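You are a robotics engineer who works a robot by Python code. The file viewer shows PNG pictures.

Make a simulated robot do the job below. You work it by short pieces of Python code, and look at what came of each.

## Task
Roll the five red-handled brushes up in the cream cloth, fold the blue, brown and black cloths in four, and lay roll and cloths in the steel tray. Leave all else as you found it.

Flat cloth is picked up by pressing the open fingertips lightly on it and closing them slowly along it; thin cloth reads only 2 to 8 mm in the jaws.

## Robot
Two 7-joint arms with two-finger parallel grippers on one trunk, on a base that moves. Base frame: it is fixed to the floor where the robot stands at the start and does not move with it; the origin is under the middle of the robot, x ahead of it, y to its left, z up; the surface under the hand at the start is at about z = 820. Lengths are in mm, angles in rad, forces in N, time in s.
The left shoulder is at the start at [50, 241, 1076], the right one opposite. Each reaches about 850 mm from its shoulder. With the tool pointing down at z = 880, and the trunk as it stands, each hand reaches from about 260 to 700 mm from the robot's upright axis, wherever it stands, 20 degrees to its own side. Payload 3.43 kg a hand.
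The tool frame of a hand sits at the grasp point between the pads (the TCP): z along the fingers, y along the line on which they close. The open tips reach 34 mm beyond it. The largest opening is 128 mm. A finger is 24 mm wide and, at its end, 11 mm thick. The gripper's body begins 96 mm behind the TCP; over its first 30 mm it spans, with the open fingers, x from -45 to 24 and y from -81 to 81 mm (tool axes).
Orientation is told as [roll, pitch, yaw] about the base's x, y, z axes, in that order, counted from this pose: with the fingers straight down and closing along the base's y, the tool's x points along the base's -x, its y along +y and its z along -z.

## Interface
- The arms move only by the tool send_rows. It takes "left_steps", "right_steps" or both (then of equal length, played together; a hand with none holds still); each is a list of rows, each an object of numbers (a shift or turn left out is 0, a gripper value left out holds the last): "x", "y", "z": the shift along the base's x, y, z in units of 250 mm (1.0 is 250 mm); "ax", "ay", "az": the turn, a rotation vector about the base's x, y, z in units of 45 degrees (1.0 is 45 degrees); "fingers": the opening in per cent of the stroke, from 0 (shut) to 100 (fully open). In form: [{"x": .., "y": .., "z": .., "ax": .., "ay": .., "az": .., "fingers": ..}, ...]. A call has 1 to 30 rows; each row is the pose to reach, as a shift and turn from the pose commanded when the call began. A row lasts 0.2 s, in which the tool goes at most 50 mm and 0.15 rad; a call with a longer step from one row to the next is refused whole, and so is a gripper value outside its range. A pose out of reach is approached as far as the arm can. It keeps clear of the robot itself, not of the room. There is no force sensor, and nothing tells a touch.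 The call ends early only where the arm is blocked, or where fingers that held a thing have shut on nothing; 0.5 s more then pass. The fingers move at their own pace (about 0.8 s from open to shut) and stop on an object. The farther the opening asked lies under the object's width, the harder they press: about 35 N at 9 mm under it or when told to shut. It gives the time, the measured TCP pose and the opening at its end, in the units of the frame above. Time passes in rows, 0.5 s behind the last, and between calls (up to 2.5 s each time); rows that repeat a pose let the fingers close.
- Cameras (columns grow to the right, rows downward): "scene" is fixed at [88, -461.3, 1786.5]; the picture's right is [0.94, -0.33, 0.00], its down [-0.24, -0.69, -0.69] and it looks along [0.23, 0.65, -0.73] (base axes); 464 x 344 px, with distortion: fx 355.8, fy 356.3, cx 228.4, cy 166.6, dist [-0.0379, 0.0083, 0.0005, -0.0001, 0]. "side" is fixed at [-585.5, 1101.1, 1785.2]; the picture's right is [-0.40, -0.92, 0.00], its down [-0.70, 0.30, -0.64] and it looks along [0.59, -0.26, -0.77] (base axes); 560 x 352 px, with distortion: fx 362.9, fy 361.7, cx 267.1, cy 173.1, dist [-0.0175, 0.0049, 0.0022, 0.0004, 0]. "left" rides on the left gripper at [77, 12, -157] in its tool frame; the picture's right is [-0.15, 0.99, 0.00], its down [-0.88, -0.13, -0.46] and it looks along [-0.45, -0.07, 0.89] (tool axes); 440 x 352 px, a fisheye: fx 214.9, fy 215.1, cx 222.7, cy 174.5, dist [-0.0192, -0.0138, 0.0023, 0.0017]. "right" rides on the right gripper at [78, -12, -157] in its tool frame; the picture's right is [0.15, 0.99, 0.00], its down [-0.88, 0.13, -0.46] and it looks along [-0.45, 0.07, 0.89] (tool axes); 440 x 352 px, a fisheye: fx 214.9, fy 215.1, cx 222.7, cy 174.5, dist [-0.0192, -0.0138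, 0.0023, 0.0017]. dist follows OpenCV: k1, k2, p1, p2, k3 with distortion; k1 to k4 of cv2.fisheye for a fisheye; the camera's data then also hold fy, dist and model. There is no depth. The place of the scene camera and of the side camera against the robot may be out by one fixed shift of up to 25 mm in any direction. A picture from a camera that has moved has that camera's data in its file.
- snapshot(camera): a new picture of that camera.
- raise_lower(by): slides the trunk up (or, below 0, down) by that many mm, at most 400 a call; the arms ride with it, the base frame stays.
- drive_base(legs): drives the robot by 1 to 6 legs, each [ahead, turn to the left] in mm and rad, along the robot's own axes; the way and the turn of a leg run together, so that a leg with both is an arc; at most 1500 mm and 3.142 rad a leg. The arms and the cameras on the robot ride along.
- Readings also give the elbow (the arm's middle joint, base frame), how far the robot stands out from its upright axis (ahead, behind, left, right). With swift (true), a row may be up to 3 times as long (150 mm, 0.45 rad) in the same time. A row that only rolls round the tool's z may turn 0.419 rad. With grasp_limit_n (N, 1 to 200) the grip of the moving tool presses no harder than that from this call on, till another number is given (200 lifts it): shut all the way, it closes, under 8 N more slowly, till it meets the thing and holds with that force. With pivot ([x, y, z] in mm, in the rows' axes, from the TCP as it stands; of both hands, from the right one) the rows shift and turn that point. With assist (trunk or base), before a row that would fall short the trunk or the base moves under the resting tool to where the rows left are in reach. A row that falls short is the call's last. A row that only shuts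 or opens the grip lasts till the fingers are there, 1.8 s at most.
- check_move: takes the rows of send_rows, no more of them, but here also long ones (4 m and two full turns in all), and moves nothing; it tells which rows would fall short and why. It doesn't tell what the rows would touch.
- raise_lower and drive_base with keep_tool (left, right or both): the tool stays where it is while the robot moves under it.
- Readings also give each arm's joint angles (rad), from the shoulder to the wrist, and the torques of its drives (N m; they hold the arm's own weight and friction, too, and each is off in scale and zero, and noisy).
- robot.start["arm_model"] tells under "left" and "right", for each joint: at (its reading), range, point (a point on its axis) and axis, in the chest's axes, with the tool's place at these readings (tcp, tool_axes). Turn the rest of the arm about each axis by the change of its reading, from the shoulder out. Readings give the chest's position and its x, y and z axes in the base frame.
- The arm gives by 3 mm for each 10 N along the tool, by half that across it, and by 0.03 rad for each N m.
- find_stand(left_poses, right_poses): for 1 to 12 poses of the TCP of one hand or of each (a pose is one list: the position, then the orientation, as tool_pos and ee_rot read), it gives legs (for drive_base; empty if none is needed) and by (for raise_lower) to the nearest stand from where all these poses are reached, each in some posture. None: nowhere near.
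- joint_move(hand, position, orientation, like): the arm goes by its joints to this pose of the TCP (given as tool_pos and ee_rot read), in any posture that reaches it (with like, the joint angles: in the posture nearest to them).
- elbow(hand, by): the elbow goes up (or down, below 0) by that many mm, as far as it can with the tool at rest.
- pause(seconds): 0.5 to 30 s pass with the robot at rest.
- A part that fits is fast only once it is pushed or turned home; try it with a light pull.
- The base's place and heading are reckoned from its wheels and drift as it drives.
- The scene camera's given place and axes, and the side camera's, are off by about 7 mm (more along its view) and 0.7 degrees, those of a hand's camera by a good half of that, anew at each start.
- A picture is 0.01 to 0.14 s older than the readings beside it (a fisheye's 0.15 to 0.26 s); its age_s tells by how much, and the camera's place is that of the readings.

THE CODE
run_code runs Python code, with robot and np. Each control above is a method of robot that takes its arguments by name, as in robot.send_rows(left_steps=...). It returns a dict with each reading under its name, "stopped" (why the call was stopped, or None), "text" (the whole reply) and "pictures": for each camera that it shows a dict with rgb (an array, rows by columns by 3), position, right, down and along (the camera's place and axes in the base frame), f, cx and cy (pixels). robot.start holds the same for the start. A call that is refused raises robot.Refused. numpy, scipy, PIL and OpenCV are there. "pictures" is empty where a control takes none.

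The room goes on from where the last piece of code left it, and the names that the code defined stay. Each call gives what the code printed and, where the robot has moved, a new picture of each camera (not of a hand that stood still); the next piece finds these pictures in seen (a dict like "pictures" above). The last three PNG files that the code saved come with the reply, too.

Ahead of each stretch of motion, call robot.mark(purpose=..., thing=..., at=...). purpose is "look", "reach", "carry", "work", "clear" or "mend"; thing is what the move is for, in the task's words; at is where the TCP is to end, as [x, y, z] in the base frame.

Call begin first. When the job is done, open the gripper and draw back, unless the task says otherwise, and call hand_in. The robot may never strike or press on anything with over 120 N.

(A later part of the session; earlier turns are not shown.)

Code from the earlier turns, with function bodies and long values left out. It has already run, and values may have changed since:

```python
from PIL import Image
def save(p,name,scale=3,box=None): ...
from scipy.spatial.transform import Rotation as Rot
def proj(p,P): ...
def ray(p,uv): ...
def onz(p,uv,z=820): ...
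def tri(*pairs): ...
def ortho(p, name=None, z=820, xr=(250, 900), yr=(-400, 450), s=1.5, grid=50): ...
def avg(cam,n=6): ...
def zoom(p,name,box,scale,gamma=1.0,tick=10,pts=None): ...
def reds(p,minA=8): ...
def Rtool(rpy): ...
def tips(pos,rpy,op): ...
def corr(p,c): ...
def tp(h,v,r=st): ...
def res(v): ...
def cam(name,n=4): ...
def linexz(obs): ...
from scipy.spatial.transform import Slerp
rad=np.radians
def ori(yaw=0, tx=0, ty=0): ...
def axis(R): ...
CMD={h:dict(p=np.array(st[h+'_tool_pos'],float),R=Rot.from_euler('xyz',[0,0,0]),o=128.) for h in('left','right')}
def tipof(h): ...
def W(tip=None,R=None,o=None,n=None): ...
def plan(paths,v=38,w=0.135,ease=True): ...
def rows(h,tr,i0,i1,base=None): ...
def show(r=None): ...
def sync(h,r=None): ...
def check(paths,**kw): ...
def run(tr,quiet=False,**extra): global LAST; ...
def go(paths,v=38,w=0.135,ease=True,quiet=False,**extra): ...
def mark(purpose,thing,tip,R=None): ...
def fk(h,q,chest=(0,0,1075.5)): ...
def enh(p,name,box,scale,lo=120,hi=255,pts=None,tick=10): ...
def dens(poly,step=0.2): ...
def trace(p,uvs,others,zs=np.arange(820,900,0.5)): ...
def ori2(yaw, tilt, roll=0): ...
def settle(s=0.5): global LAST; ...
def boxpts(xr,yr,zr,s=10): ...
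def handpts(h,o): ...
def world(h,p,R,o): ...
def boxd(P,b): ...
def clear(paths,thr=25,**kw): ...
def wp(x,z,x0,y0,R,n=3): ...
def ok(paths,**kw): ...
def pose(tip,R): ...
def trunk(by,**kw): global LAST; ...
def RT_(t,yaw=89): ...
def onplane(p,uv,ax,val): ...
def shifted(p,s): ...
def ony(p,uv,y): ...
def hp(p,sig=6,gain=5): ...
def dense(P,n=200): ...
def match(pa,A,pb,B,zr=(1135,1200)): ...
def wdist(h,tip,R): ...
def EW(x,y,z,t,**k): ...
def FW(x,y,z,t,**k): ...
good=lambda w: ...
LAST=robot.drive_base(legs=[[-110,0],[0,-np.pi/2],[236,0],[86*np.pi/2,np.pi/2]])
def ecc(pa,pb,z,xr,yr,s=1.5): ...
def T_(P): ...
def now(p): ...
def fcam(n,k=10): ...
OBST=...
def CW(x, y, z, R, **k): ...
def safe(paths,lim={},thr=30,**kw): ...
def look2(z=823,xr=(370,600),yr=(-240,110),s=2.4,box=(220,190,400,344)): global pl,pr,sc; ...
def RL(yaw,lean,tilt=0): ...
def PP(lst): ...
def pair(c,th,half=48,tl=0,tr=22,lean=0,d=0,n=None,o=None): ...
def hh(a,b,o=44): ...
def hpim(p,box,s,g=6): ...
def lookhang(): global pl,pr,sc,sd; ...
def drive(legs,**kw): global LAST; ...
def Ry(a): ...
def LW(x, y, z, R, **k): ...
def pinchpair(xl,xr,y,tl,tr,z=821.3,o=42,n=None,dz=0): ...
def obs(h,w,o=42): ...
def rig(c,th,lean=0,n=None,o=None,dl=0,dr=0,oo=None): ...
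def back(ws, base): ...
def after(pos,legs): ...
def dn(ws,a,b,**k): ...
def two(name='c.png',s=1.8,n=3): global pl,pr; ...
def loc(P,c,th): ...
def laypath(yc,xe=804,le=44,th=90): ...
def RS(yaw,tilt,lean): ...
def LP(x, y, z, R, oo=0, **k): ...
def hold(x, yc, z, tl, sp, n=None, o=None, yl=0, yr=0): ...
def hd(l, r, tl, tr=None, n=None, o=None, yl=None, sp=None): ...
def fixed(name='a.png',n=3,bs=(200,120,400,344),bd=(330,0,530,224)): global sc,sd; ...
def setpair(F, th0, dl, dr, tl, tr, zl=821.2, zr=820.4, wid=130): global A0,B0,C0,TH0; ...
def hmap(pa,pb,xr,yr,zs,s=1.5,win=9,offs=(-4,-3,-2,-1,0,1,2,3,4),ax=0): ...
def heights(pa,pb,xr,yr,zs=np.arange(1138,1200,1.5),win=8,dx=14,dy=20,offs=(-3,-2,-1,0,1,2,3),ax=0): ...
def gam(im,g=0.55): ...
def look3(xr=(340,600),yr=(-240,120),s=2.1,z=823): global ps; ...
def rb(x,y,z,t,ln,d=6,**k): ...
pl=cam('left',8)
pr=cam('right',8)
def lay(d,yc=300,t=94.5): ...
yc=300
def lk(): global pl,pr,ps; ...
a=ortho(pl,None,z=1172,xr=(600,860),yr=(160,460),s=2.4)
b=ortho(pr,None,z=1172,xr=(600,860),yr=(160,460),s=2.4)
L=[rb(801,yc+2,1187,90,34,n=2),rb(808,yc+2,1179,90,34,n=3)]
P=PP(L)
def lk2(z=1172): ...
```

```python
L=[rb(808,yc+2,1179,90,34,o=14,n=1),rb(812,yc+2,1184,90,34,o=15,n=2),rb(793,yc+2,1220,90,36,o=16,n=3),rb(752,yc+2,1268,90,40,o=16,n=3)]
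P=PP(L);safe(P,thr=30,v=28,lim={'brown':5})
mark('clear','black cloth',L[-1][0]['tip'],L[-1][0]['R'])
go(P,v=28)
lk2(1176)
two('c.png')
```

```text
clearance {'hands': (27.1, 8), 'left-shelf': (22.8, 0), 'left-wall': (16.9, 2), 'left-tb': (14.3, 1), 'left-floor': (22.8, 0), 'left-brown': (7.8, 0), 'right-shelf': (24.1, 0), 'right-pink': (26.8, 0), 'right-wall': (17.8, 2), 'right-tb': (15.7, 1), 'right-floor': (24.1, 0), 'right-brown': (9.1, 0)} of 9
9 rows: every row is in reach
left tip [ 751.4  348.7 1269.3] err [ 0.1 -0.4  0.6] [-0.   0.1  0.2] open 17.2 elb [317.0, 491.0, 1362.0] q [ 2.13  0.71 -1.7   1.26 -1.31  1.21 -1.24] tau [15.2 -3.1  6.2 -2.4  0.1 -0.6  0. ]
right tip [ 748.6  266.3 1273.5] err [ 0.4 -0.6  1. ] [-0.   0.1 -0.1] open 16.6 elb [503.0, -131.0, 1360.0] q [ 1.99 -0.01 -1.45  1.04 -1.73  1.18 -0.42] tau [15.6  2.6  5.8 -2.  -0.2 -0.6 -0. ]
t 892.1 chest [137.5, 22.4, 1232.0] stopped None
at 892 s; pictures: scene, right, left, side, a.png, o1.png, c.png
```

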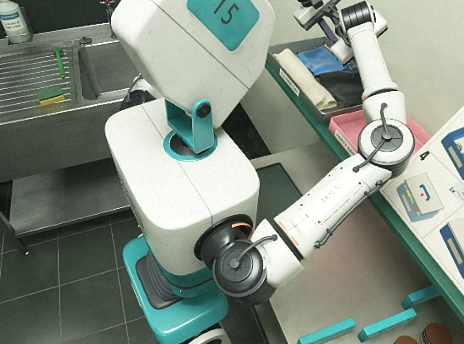

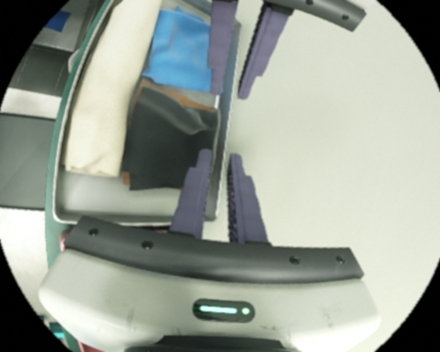

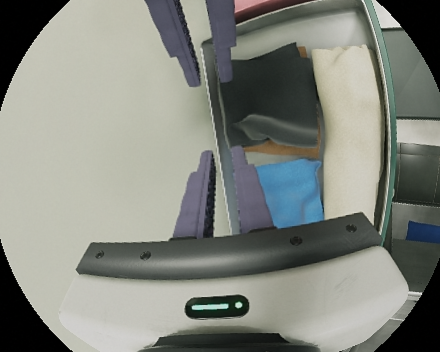

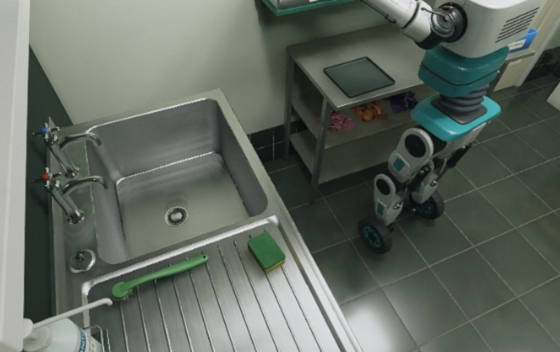

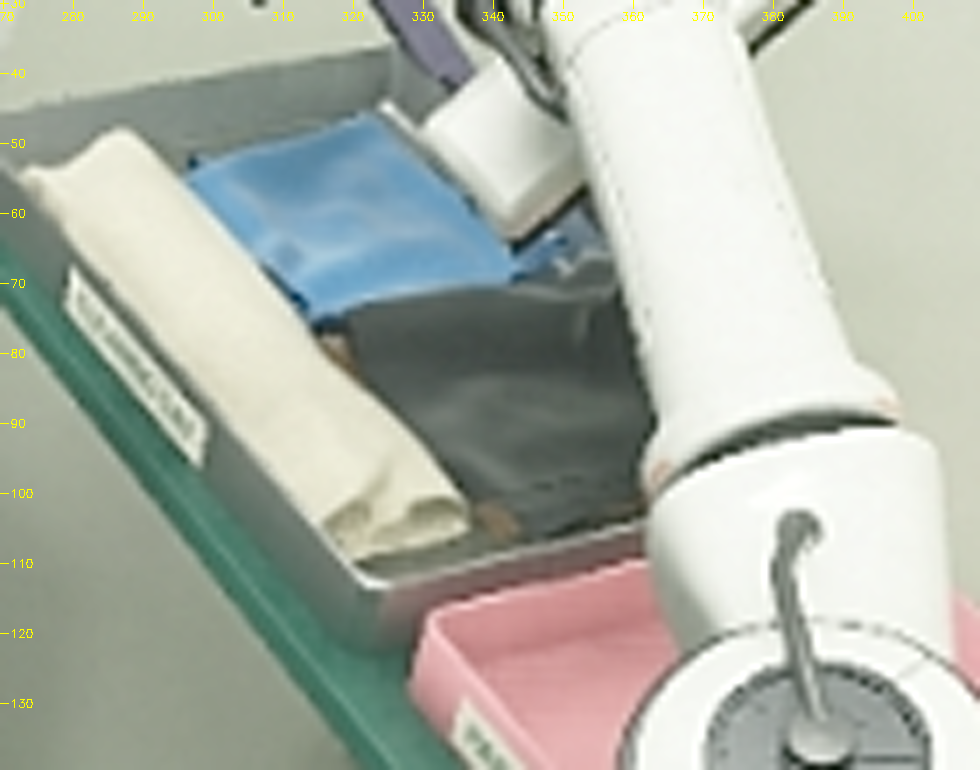

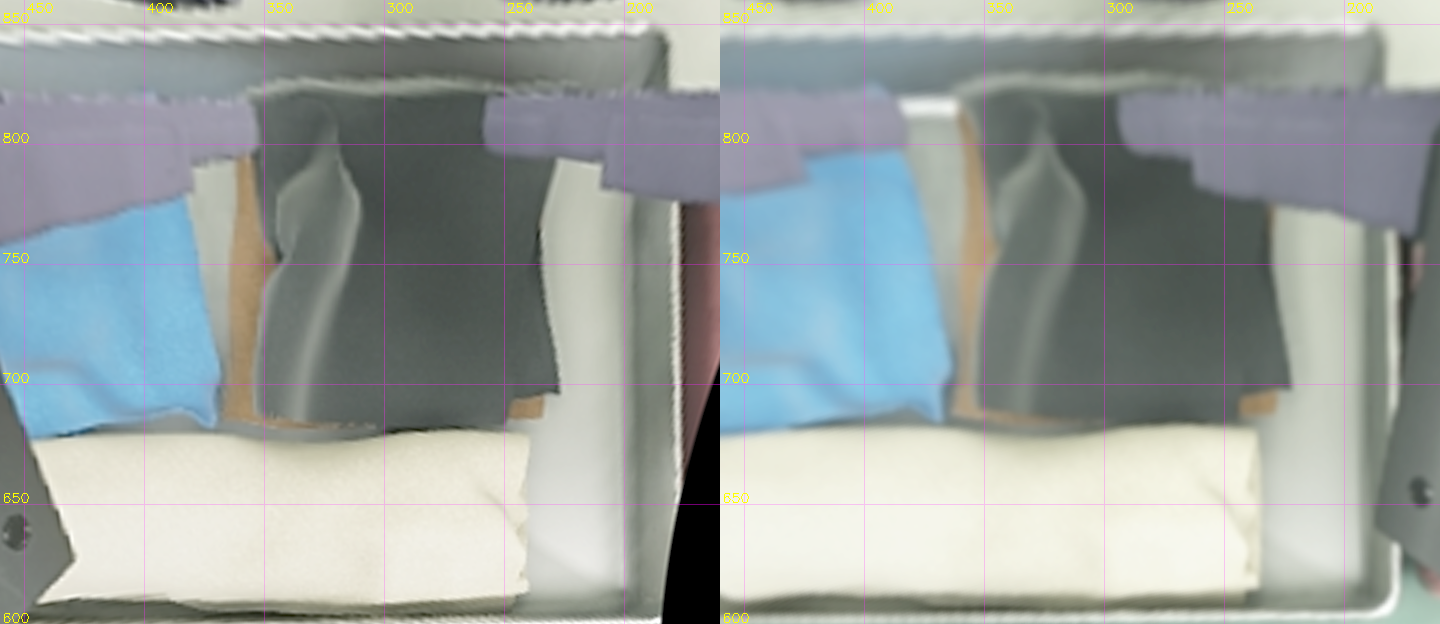

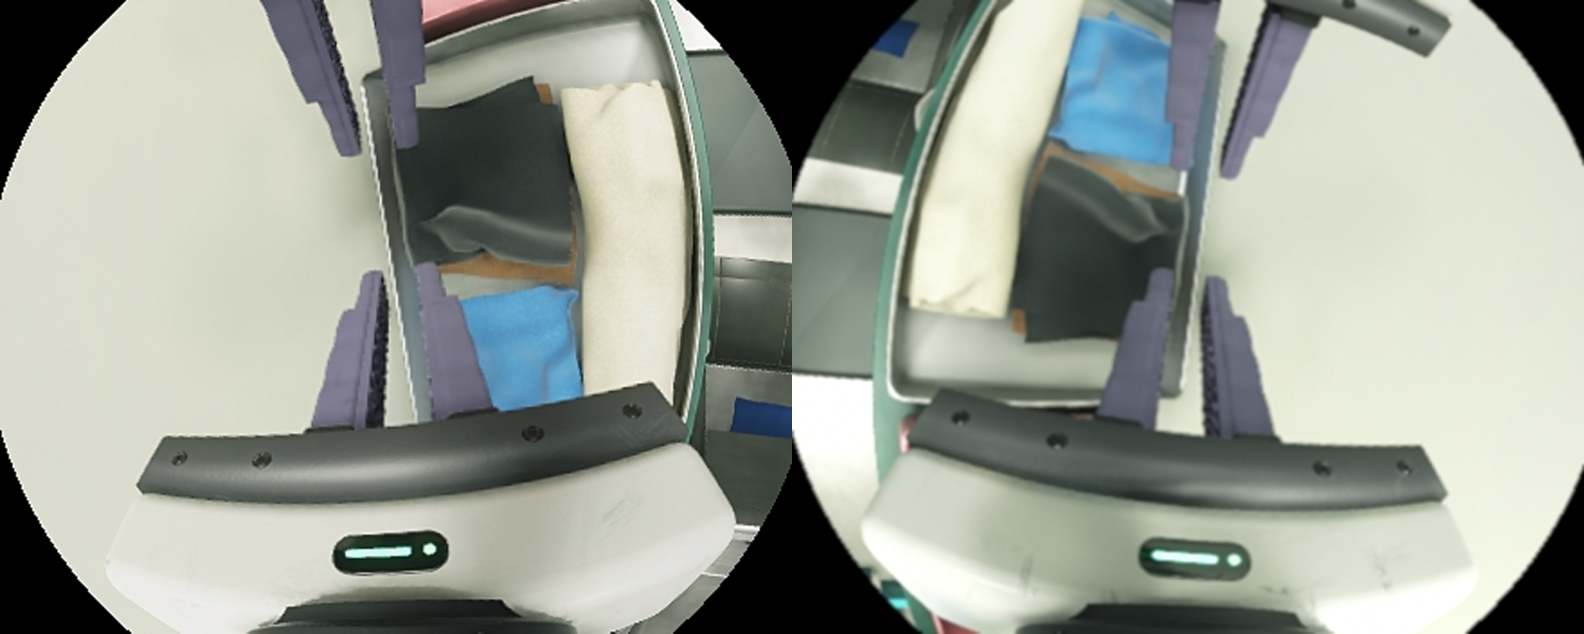

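```python
pl=cam('left',16);pr=cam('right',16)
zoom(pl,'z1.png',(210,30,335,170),7,gamma=0.5)
zoom(pr,'z2.png',(110,70,235,200),7,gamma=0.5)
heights(pl,pr,(680,835),(215,375),zs=np.arange(1145,1220,1.5),win=8,dx=14,dy=14)
```

```text
off 2 y: [368, 359, 349, 340, 331, 321, 312, 303, 293, 284, 275, 265, 256, 247, 237, 228, 219]
831   46   46   19   29   64   29   34   29   29   31   31   31   50   50   52   52   50
821   53   53   25   31   46   44   37   37   44   44   44   46    .    .   59   53    .
812   62   64   25   38   55   56   50   50   52   53   55   55    .   70   68   65    .
803   11   13   19   70   67   67   65   62   64   64   65   64   70   74   74    .    .
793   11   13   20   32   41   74   73   74   74   74   74   74   74    .    .    .    .
784    8   14   20   34   38   41   74   26   74   74    .    .    .    .    .    7    1
775    8   14    .    .   40   34   23   23   23    .    .    .    .    .   11   10    8
765   10    .    .    .   40   35   23   23   31    .    .    .   19   17   14   13   10
756    .    .    .    .   44   34   23   23   17    .    .   17    .   17   14   11   11
747    .    .    .    .   32   32   25   26   16    .   17    .    .   16   13   10   10
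737    .    .    .   32   35   28   26   29    .   20   19   17    .   16   13   10   10
728    .    .    .   40   34   29   26   16    .    .   17   17    .   16   13   10   10
719    .    .   40   31   31   29   29   14   13   13    .    .    .    .   14   11   10
709    .    .   37   28   26   26   37   11   10   11   13   13   13   14   13   11   10
700    .    .   35   26   25   26    8   13   16   14    1    1   13   16   16    8    8
691    .    .   35   32   26   28   32    8   46   11   16   16    4    4    .    8    7
681    1    2    2    .   19   31   35   49   56    1    1    1    4    4    7    8    5
at 892 s; pictures: z1.png, z2.png
```

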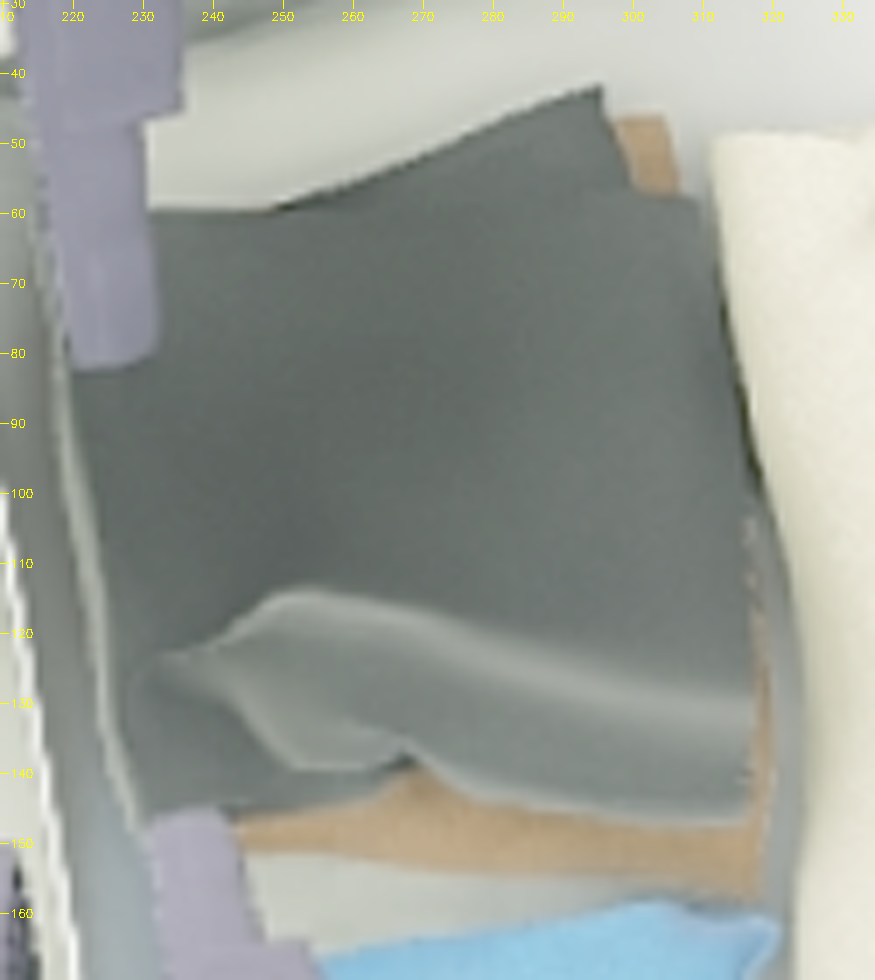

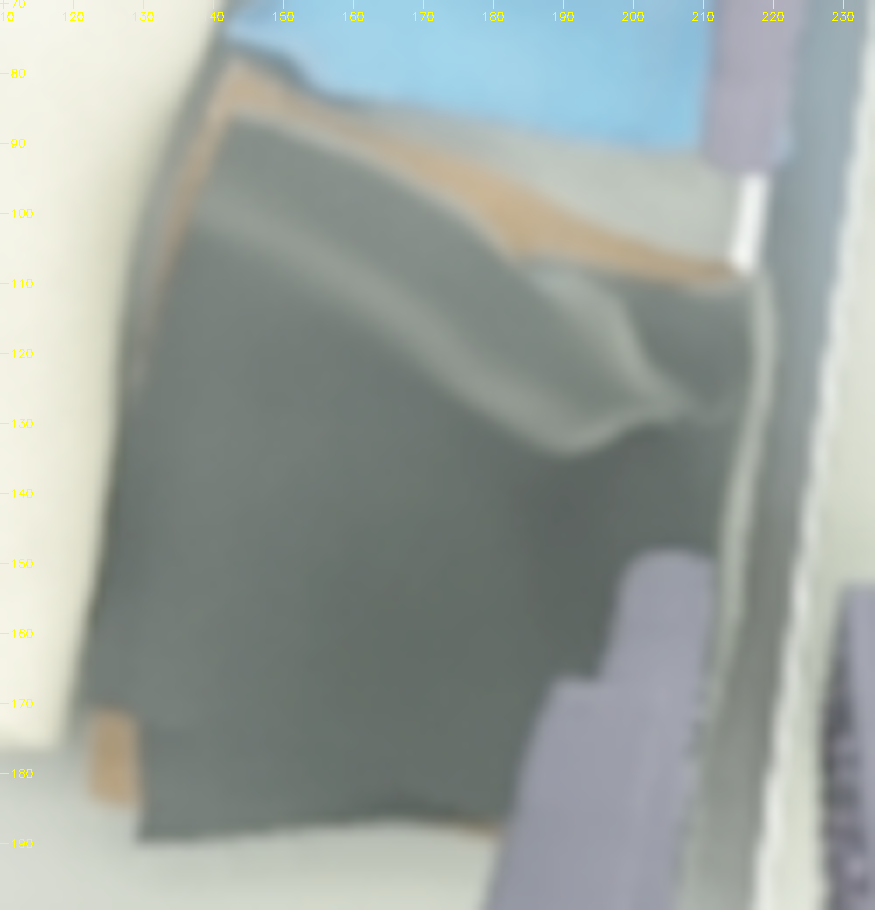

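```python
OBST['brown']=((692,835),(222,370),(1143,1156))
Rs=Rot.from_euler('x',rad(5))*ori2(-6,-47)
r1=rb(690,215,1310,86,48)[1];r2=rb(600,130,1335,80,55)[1]
Rm=Slerp([0,1],Rot.concatenate([CMD['left']['R'],Rs]))(0.35)
L=[(W((735,352,1278),Rm,o=12),W(r1['tip'],r1['R'],o=45)),(W((738,300,1222),Rs,o=3),W(r2['tip'],r2['R'],o=80))]
P=PP(L);clear(P,thr=50,v=34);r=check(P,v=34)
print(wdist('left',(765,300,1170),Rs),wdist('right',r2['tip'],r2['R']),np.round(r2['tip']))
```

```text
clearance {'hands': (37.1, 0)} of 14
14 rows: every row is in reach
444.0 351.0 [ 589.   96. 1338.]
at 892 s; pictures: scene, side
```

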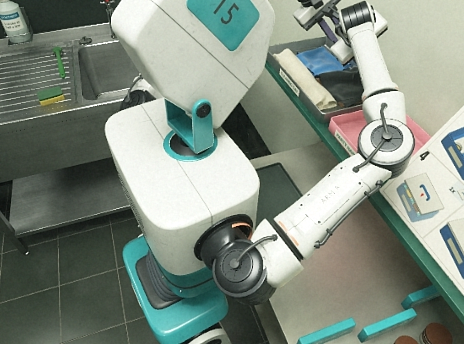

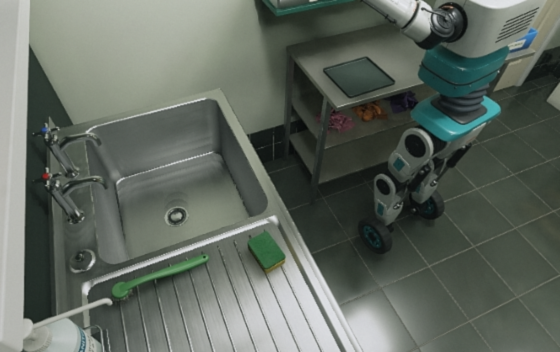

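```python
r1=rb(700,222,1300,87,45)[1];r2=rb(640,135,1318,83,50)[1]
L=[(W((735,352,1278),Rm,o=12),W(r1['tip'],r1['R'],o=45)),(W((738,298,1222),Rs,o=3),W(r2['tip'],r2['R'],o=80))]
P=PP(L);safe(P,thr=60,v=34)
mark('reach','black cloth',L[-1][0]['tip'],Rs)
go(P,v=34)
two();ps=fcam('scene',8);zoom(ps,'a.png',(270,30,410,140),7,gamma=0.7)
pl=cam('left',10);zoom(pl,'z1.png',(130,60,330,220),6,gamma=0.5);
```

```text
clearance {'hands': (36.0, 0), 'left-roll': (56.1, 13), 'left-brown': (56.2, 13), 'right-card': (49.2, 13)} of 14
14 rows: every row is in reach
left tip [ 738.4  298.3 1222.1] err [0.4 0.3 0.1] [ 0.1  0.  -0.3] open 8.6 elb [314.0, 494.0, 1360.0] q [ 2.14  0.72 -1.78  1.68 -1.71  1.11 -2.43] tau [14.1 -1.7  6.8 -2.9 -0.4 -0.6  0. ]
right tip [ 631.6  100.3 1322.6] err [ 0.5 -0.5  0.8] [0.  0.  0.2] open 80.3 elb [473.0, -295.0, 1403.0] q [ 2.21  0.5  -1.4   1.95 -1.77  1.43  0.04] tau [10.9  0.   5.5 -3.9 -0.7 -0.3  0. ]
t 895.9 chest [137.4, 22.5, 1231.8] stopped None
at 896 s; pictures: scene, right, left, side, c.png, a.png, z1.png
```

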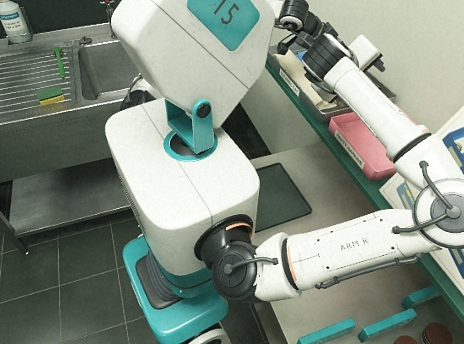

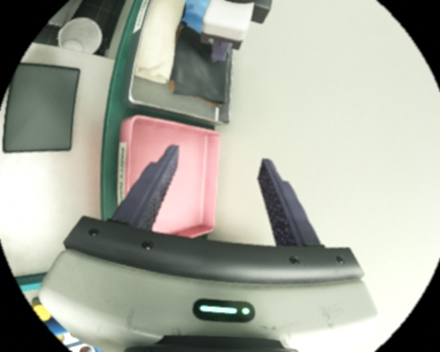

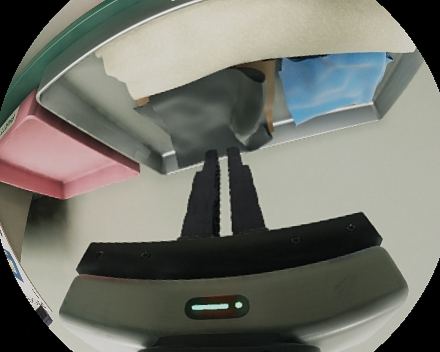

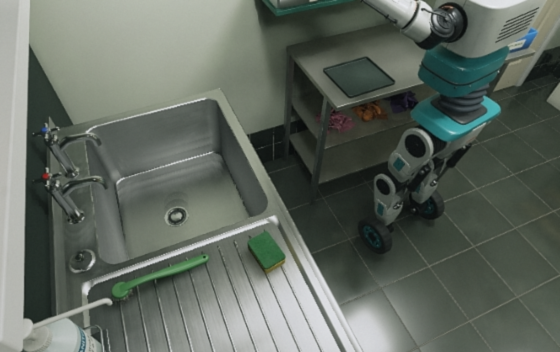

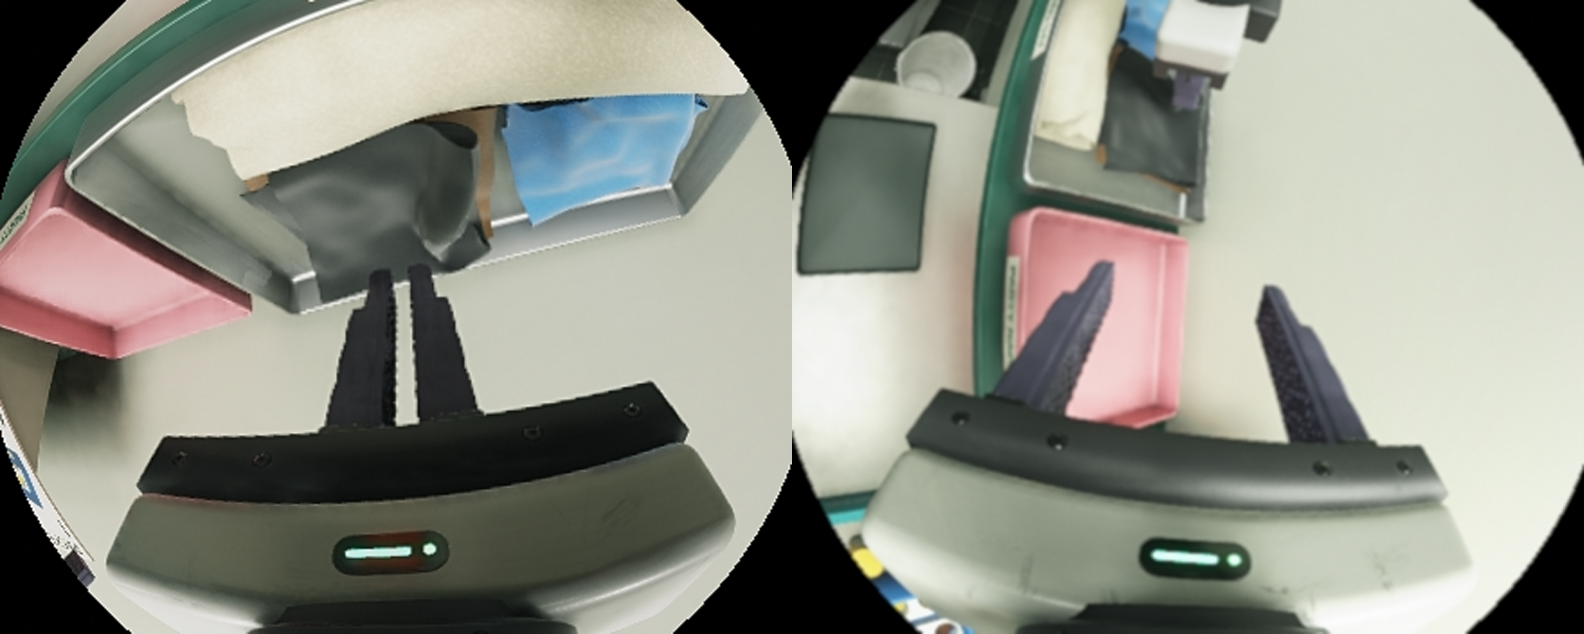

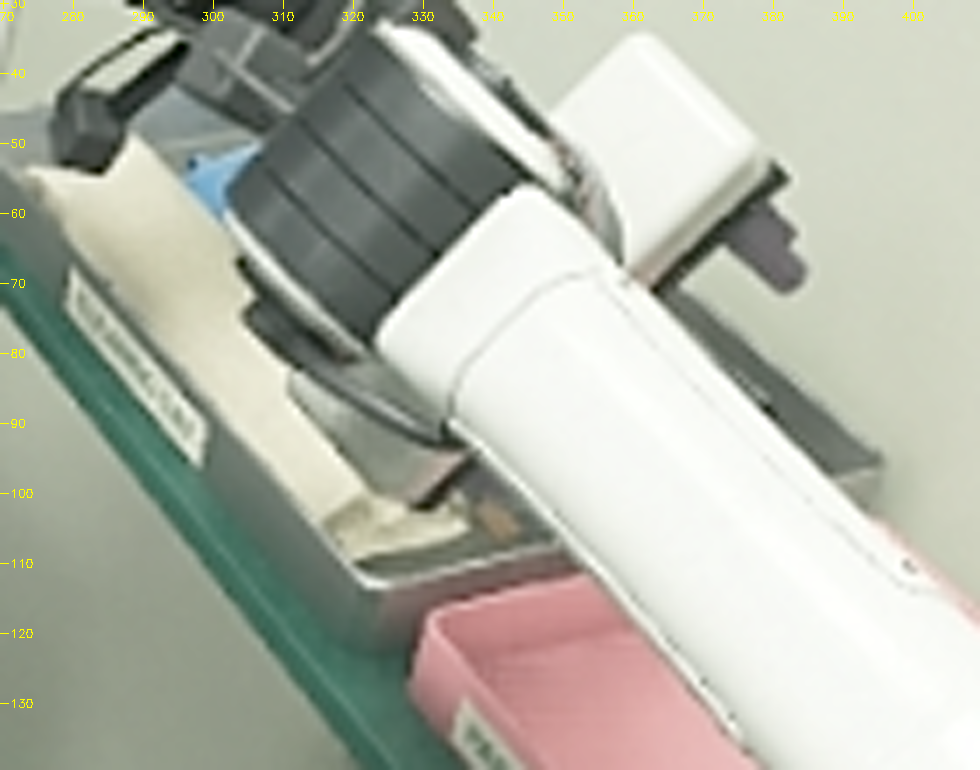

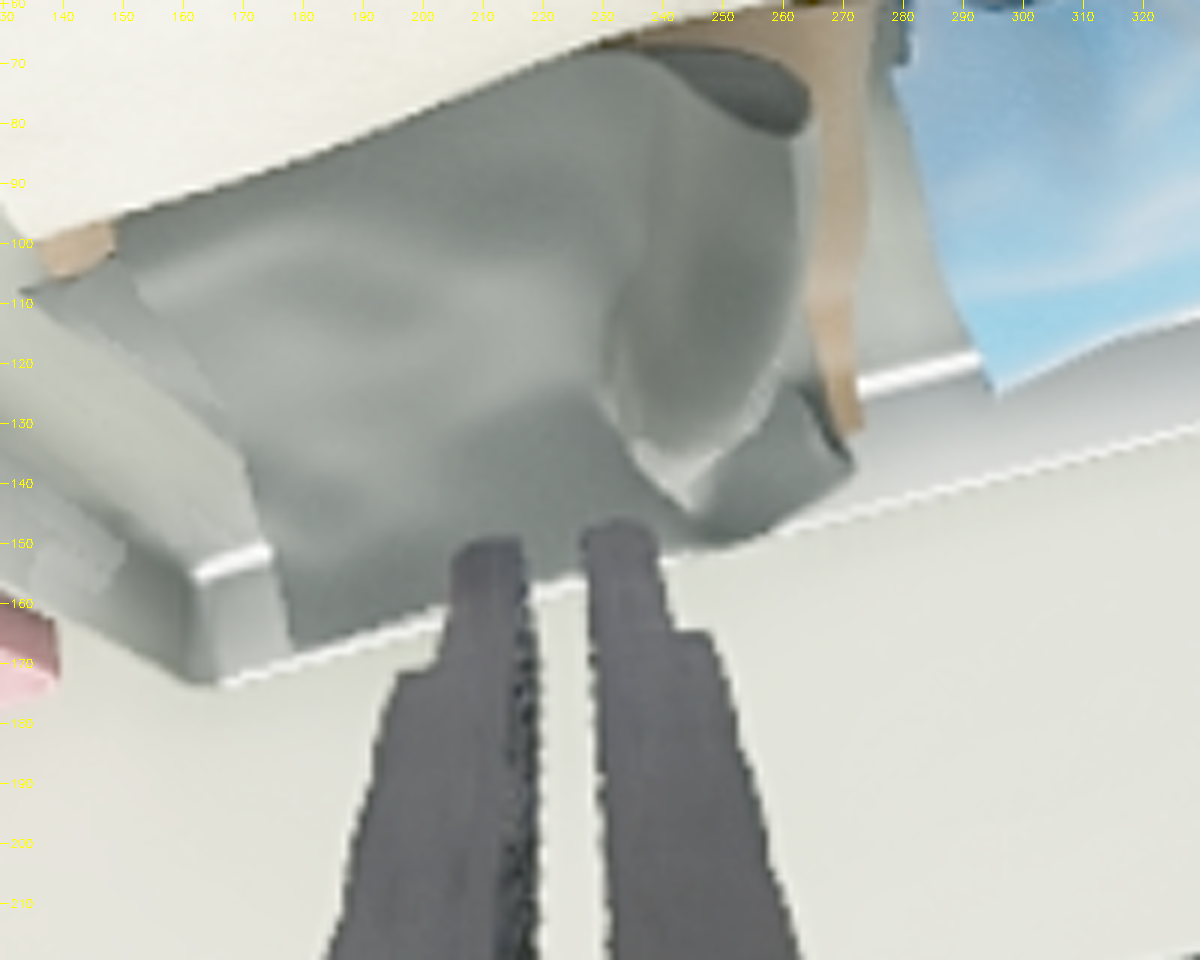

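```python
def onx(p,uv,x):
    d=ray(p,uv);o=np.array(p['position']);return (o+d*(x-o[0])/d[0]).round(0)
for nm,uv,x in [('kink',(244,145),798),('tube top',(245,132),778),('foldtop L',(250,150),820),('foldtop R',(178,167),820),('loop end top',(260,82),690),('loop end bot',(250,67),690),('loop end out',(264,77),690),('corner',(272,137),820),('brown corner',(272,131),825)]: print(nm,onx(pl,uv,x))
pr=cam('right',12);zoom(pr,'z2.png',(150,0,260,120),8,gamma=0.5);
```

```text
kink [ 798.  320. 1188.]
tube top [ 778.  326. 1181.]
foldtop L [ 820.  326. 1188.]
foldtop R [ 820.  221. 1185.]
loop end top [ 690.  349. 1183.]
loop end bot [ 690.  346. 1163.]
loop end out [ 690.  354. 1178.]
corner [ 820.  361. 1178.]
brown corner [ 825.  364. 1166.]
at 896 s; pictures: z2.png
```

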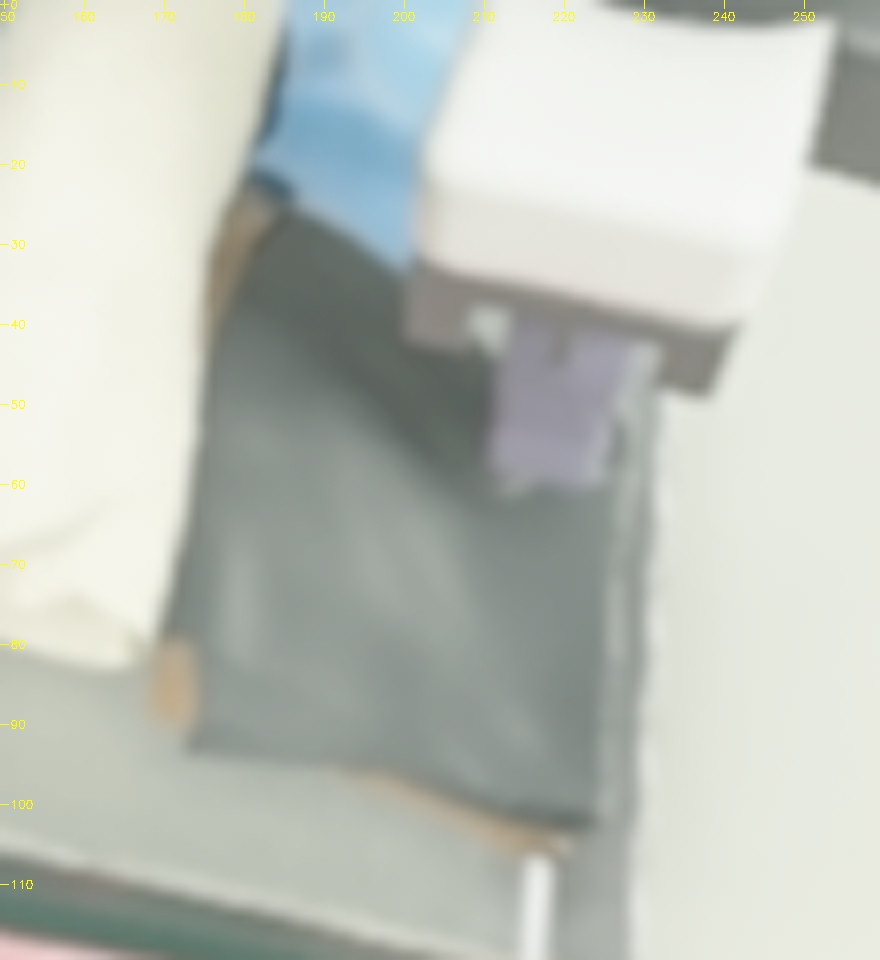

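```python
CMD['left']['o']=8.6
w0=LP(752,277,1185,Rs,oo=9,o=9,n=2);w1=LP(762,277,1163,Rs,oo=9,o=9,n=3);w2=LP(762,277,1163,Rs,oo=60,o=60,n=7)
P={'left':[w0,w1,w2]};safe(P,thr=40,lim={'brown':4},ease=False)
mark('work','black cloth',w2['tip'],Rs)
go(P,ease=False)
def lk3():
    global pl,pr
    pl=cam('left',8);pr=cam('right',8)
    a=zoom(pl,None,(110,50,350,230),4,gamma=0.5);b=zoom(pr,None,(150,0,260,120),6,gamma=0.5)
    Image.fromarray(np.hstack([a,b])).save('z1.png')
lk3()
```

```text
clearance {'hands': (95.9, 1), 'left-shelf': (18.0, 4), 'left-floor': (18.0, 4), 'left-brown': (7.0, 4)} of 12
12 rows: every row is in reach
left tip [ 773.9  315.6 1175.1] err [-0.4 -0.5 -0. ] [0.1 0.2 0. ] open 60.5 elb [332.0, 490.0, 1340.0] q [ 2.04  0.7  -1.83  1.58 -1.76  0.99 -2.46] tau [16.2 -2.   6.7 -2.3 -0.6 -0.5  0.1]
right tip [ 631.6  100.4 1322.6] err [ 0.5 -0.4  0.8] [0.  0.  0.2] open 80.3 elb [473.0, -295.0, 1403.0] q [ 2.21  0.5  -1.4   1.95 -1.77  1.43  0.03] tau [11.   0.3  5.5 -3.9 -0.7 -0.3  0. ]
t 899.2 chest [137.4, 22.6, 1231.5] stopped None
at 899 s; pictures: scene, left, side, z1.png
```

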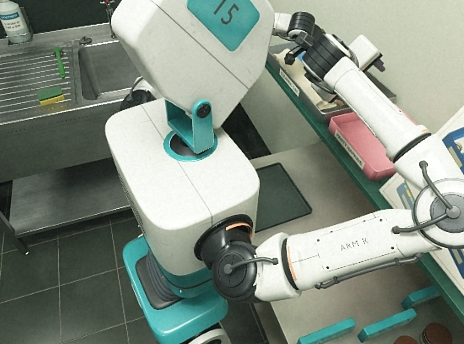

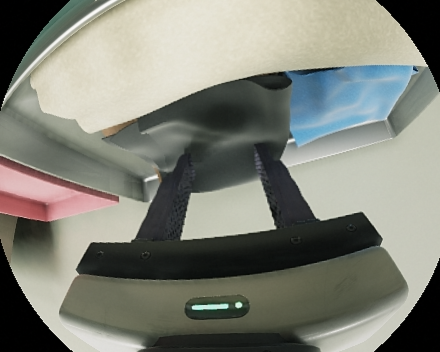

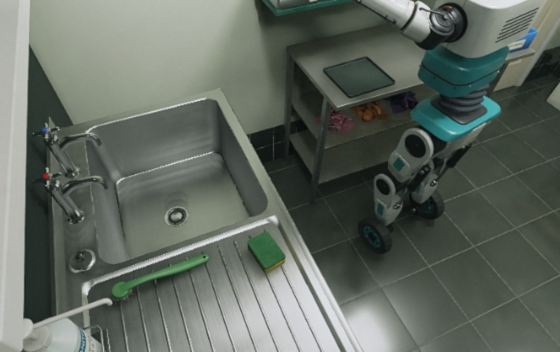

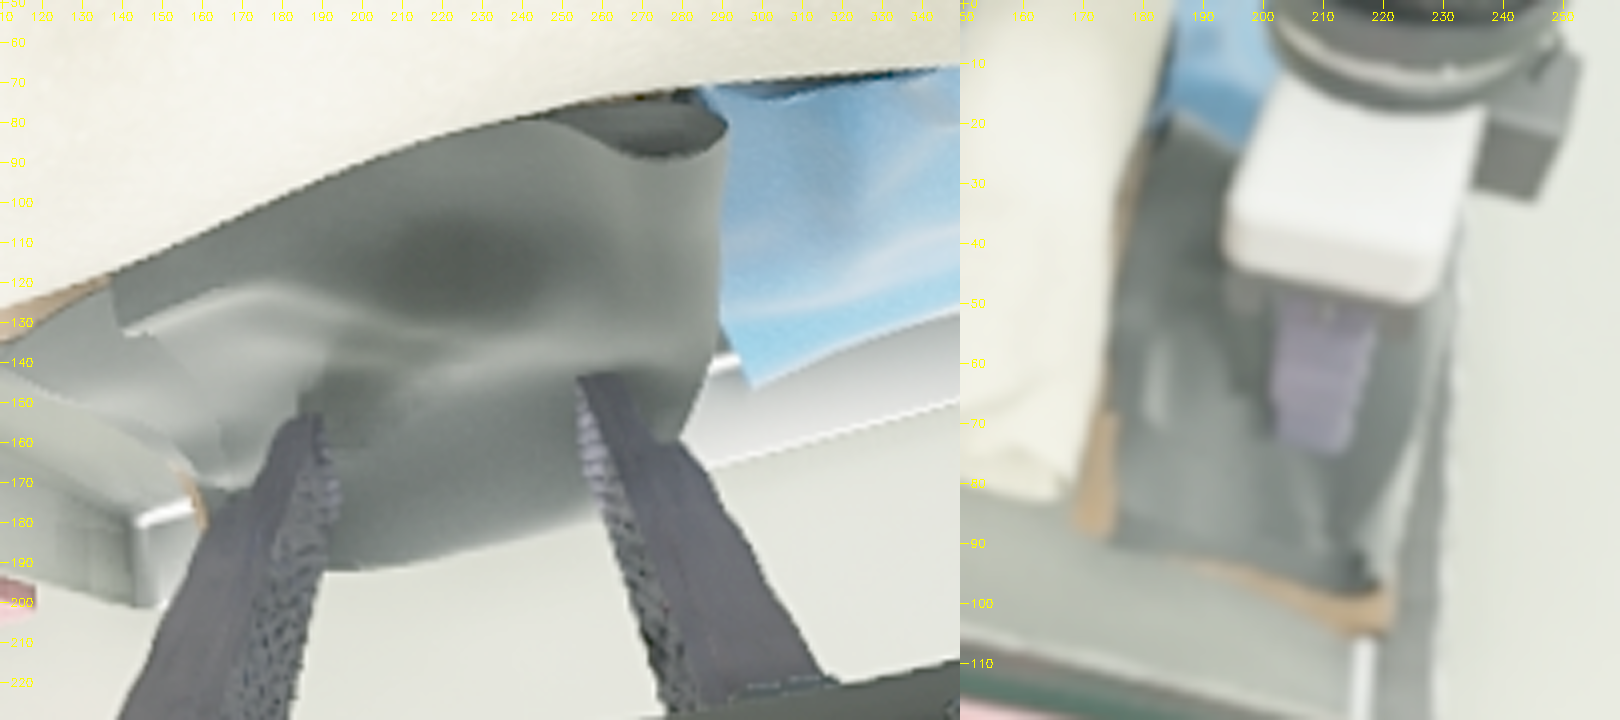

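```python
w0=LP(756,277,1185,Rs,oo=60,o=60,n=3);w1=W((722,335,1262),ori2(-2,-44),o=85,n=4)
P={'left':[w0,w1]};safe(P,thr=40,lim={'brown':4})
mark('clear','black cloth',w1['tip'],w1['R'])
go(P)
pl=cam('left',10);pr=cam('right',10);ps=fcam('scene',8)
zoom(pl,'z1.png',(70,10,370,200),5,gamma=0.55);zoom(pr,'z2.png',(125,0,260,135),7,gamma=0.5)
a=ortho(pl,None,z=1170,xr=(590,860),yr=(170,570),s=2.0);b=ortho(pr,None,z=1170,xr=(590,860),yr=(170,570),s=2.0)
Image.fromarray(gam(np.hstack([a,b]),0.65)).save('o1.png')
```

```text
clearance {'hands': (121.5, 2), 'left-shelf': (23.1, 0), 'left-floor': (23.1, 0), 'left-brown': (12.1, 0)} of 7
7 rows: every row is in reach
left tip [ 721.5  334.8 1262.4] err [-0.5 -0.2  0.4] [ 0.3 -0.  -0.1] open 84.5 elb [297.1, 502.0, 1367.0] q [ 2.19  0.77 -1.72  1.58 -1.57  1.22 -2.5 ] tau [14.  -3.3  6.2 -2.5 -0.5 -0.6  0.1]
right tip [ 631.6  100.2 1322.6] err [ 0.5 -0.6  0.8] [0.  0.  0.2] open 80.3 elb [473.0, -295.0, 1402.0] q [ 2.21  0.5  -1.4   1.95 -1.77  1.43  0.03] tau [11.2  0.2  5.5 -3.8 -0.7 -0.3  0. ]
t 901.1 chest [137.4, 22.4, 1231.5] stopped None
at 901 s; pictures: scene, left, side, z1.png, z2.png, o1.png
```

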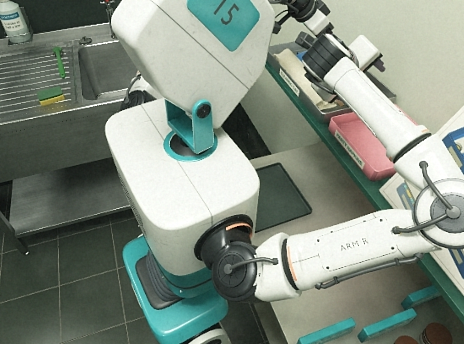

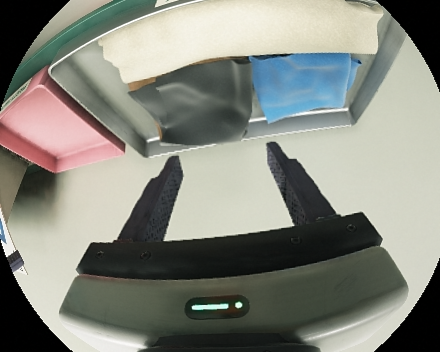

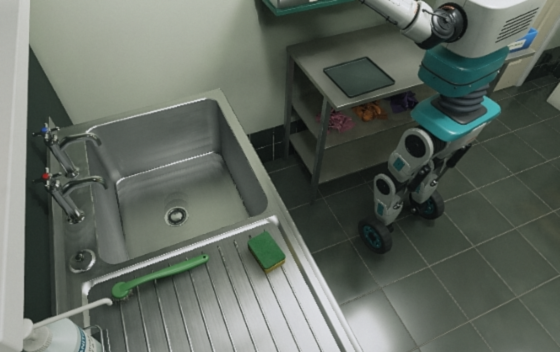

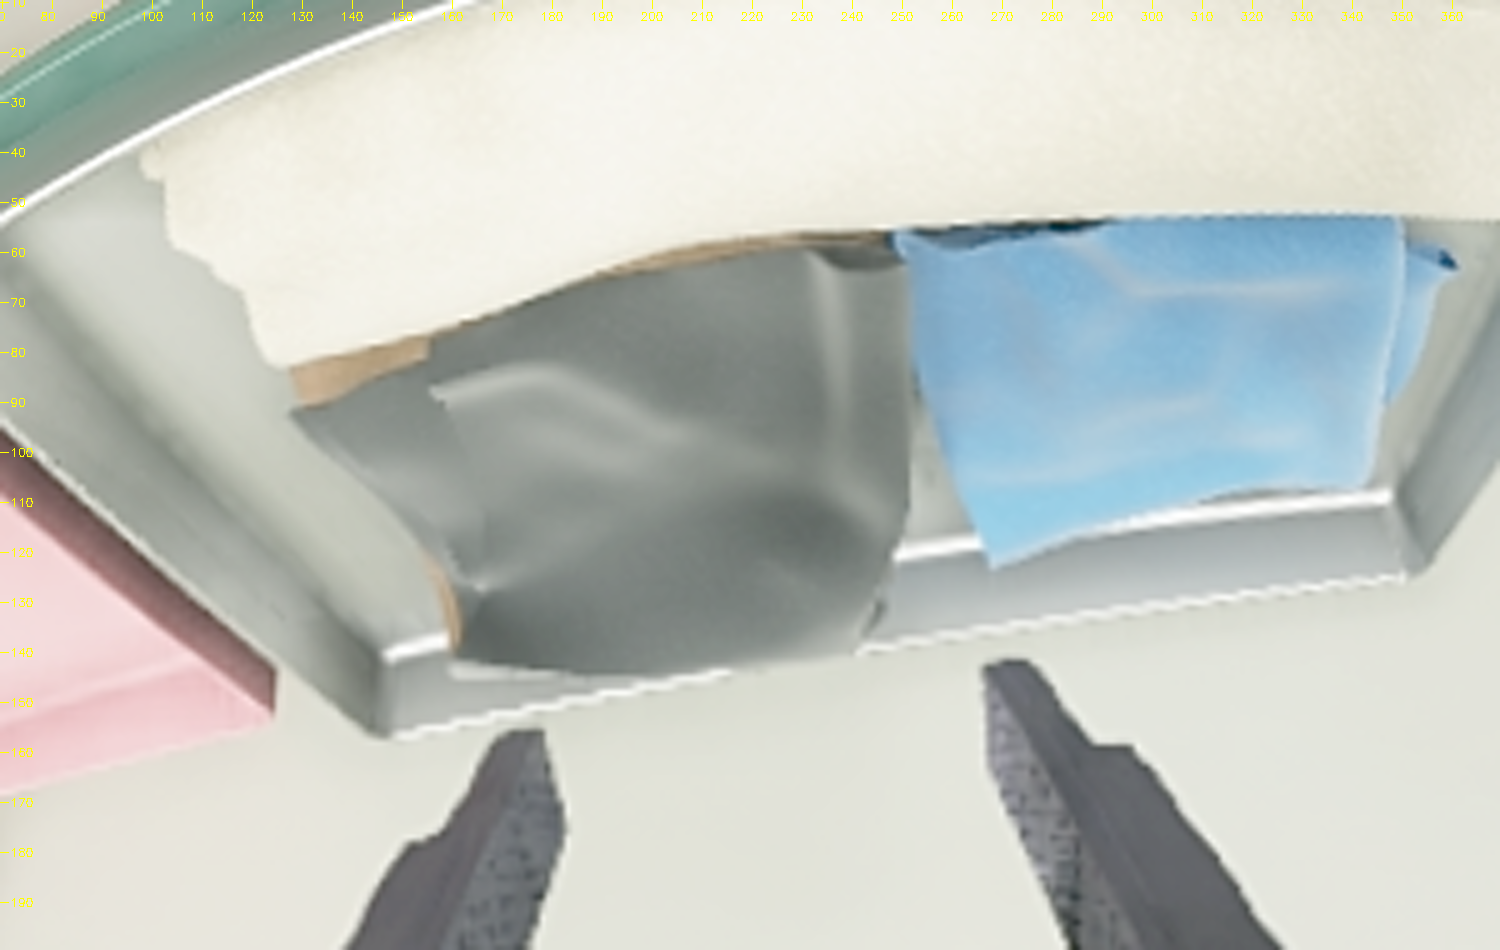

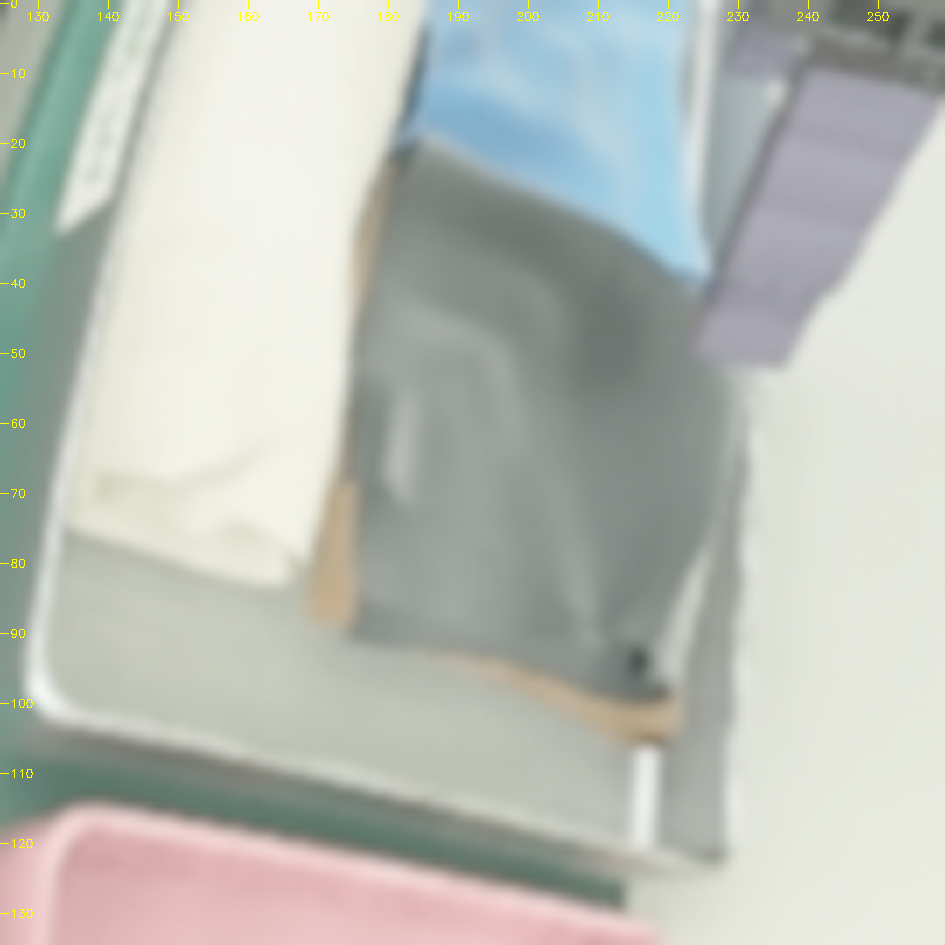

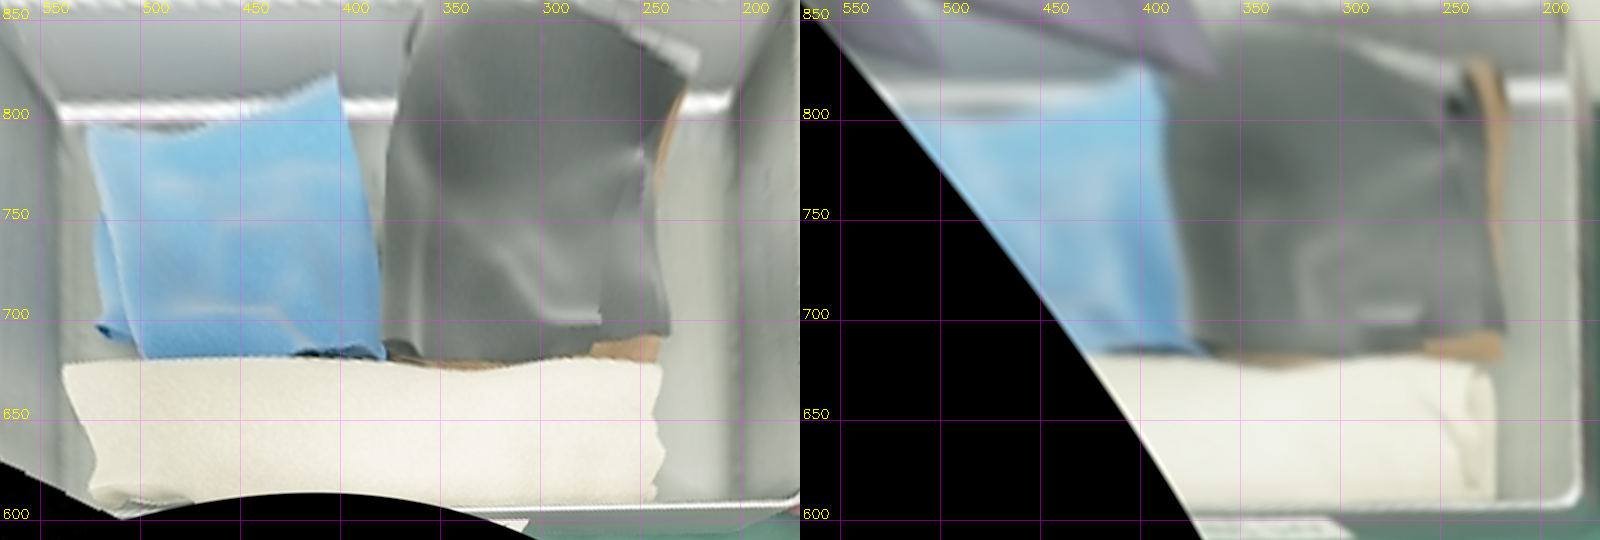

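```python
pl=cam('left',20);pr=cam('right',20)
def enh(p,box,s,lo=20,hi=150):
    q=dict(p);im=p['rgb'].astype(float);q['rgb']=(np.clip((im-lo)/(hi-lo),0,1)**0.7*255).astype(np.uint8);return zoom(q,None,box,s)
Image.fromarray(enh(pl,(115,45,265,155),9,30,130)).save('z1.png');Image.fromarray(enh(pr,(160,10,240,115),9,30,140)).save('z2.png')
for nm,a,b in [('W corner',(127.5,91.5),(174,91)),('N corner',(155.5,80),(175.5,69)),('tuck',(156,87),(183,71)),('loop',(250,61),(185,19.5)),('fold R',(160,144),(220,97))]: print(nm,tri((pl,a),(pr,b)))
for uv in [(180,144.5),(200,145),(220,143),(240,140)]: print(uv,onx(pl,uv,815),onx(pl,uv,825))
for uv in [(230,60),(227,75),(224,85)]: print(uv,onx(pr,uv,815),onx(pr,uv,825))
```

```text
W corner (array([ 708.1,  224.1, 1151.9]), [0.1, 0.1])
N corner (array([ 702.6,  267.1, 1153.5]), [0.5, 0.5])
tuck (array([ 712.9,  264.9, 1159.5]), [3.2, 3.2])
loop (array([ 695.5,  379.9, 1163.7]), [1.5, 1.5])
fold R (array([ 803.3,  233. , 1185. ]), [0.2, 0.2])
(180, 144.5) [ 815.  262. 1186.] [ 825.  259. 1181.]
(200, 145) [ 815.  294. 1194.] [ 825.  292. 1188.]
(220, 143) [ 815.  324. 1196.] [ 825.  323. 1191.]
(240, 140) [ 815.  355. 1196.] [ 825.  355. 1191.]
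(230, 60) [ 815.  324. 1195.] [ 825.  330. 1188.]
(227, 75) [ 815.  287. 1190.] [ 825.  292. 1183.]
(224, 85) [ 815.  264. 1184.] [ 825.  269. 1176.]
at 901 s; pictures: z1.png, z2.png
```

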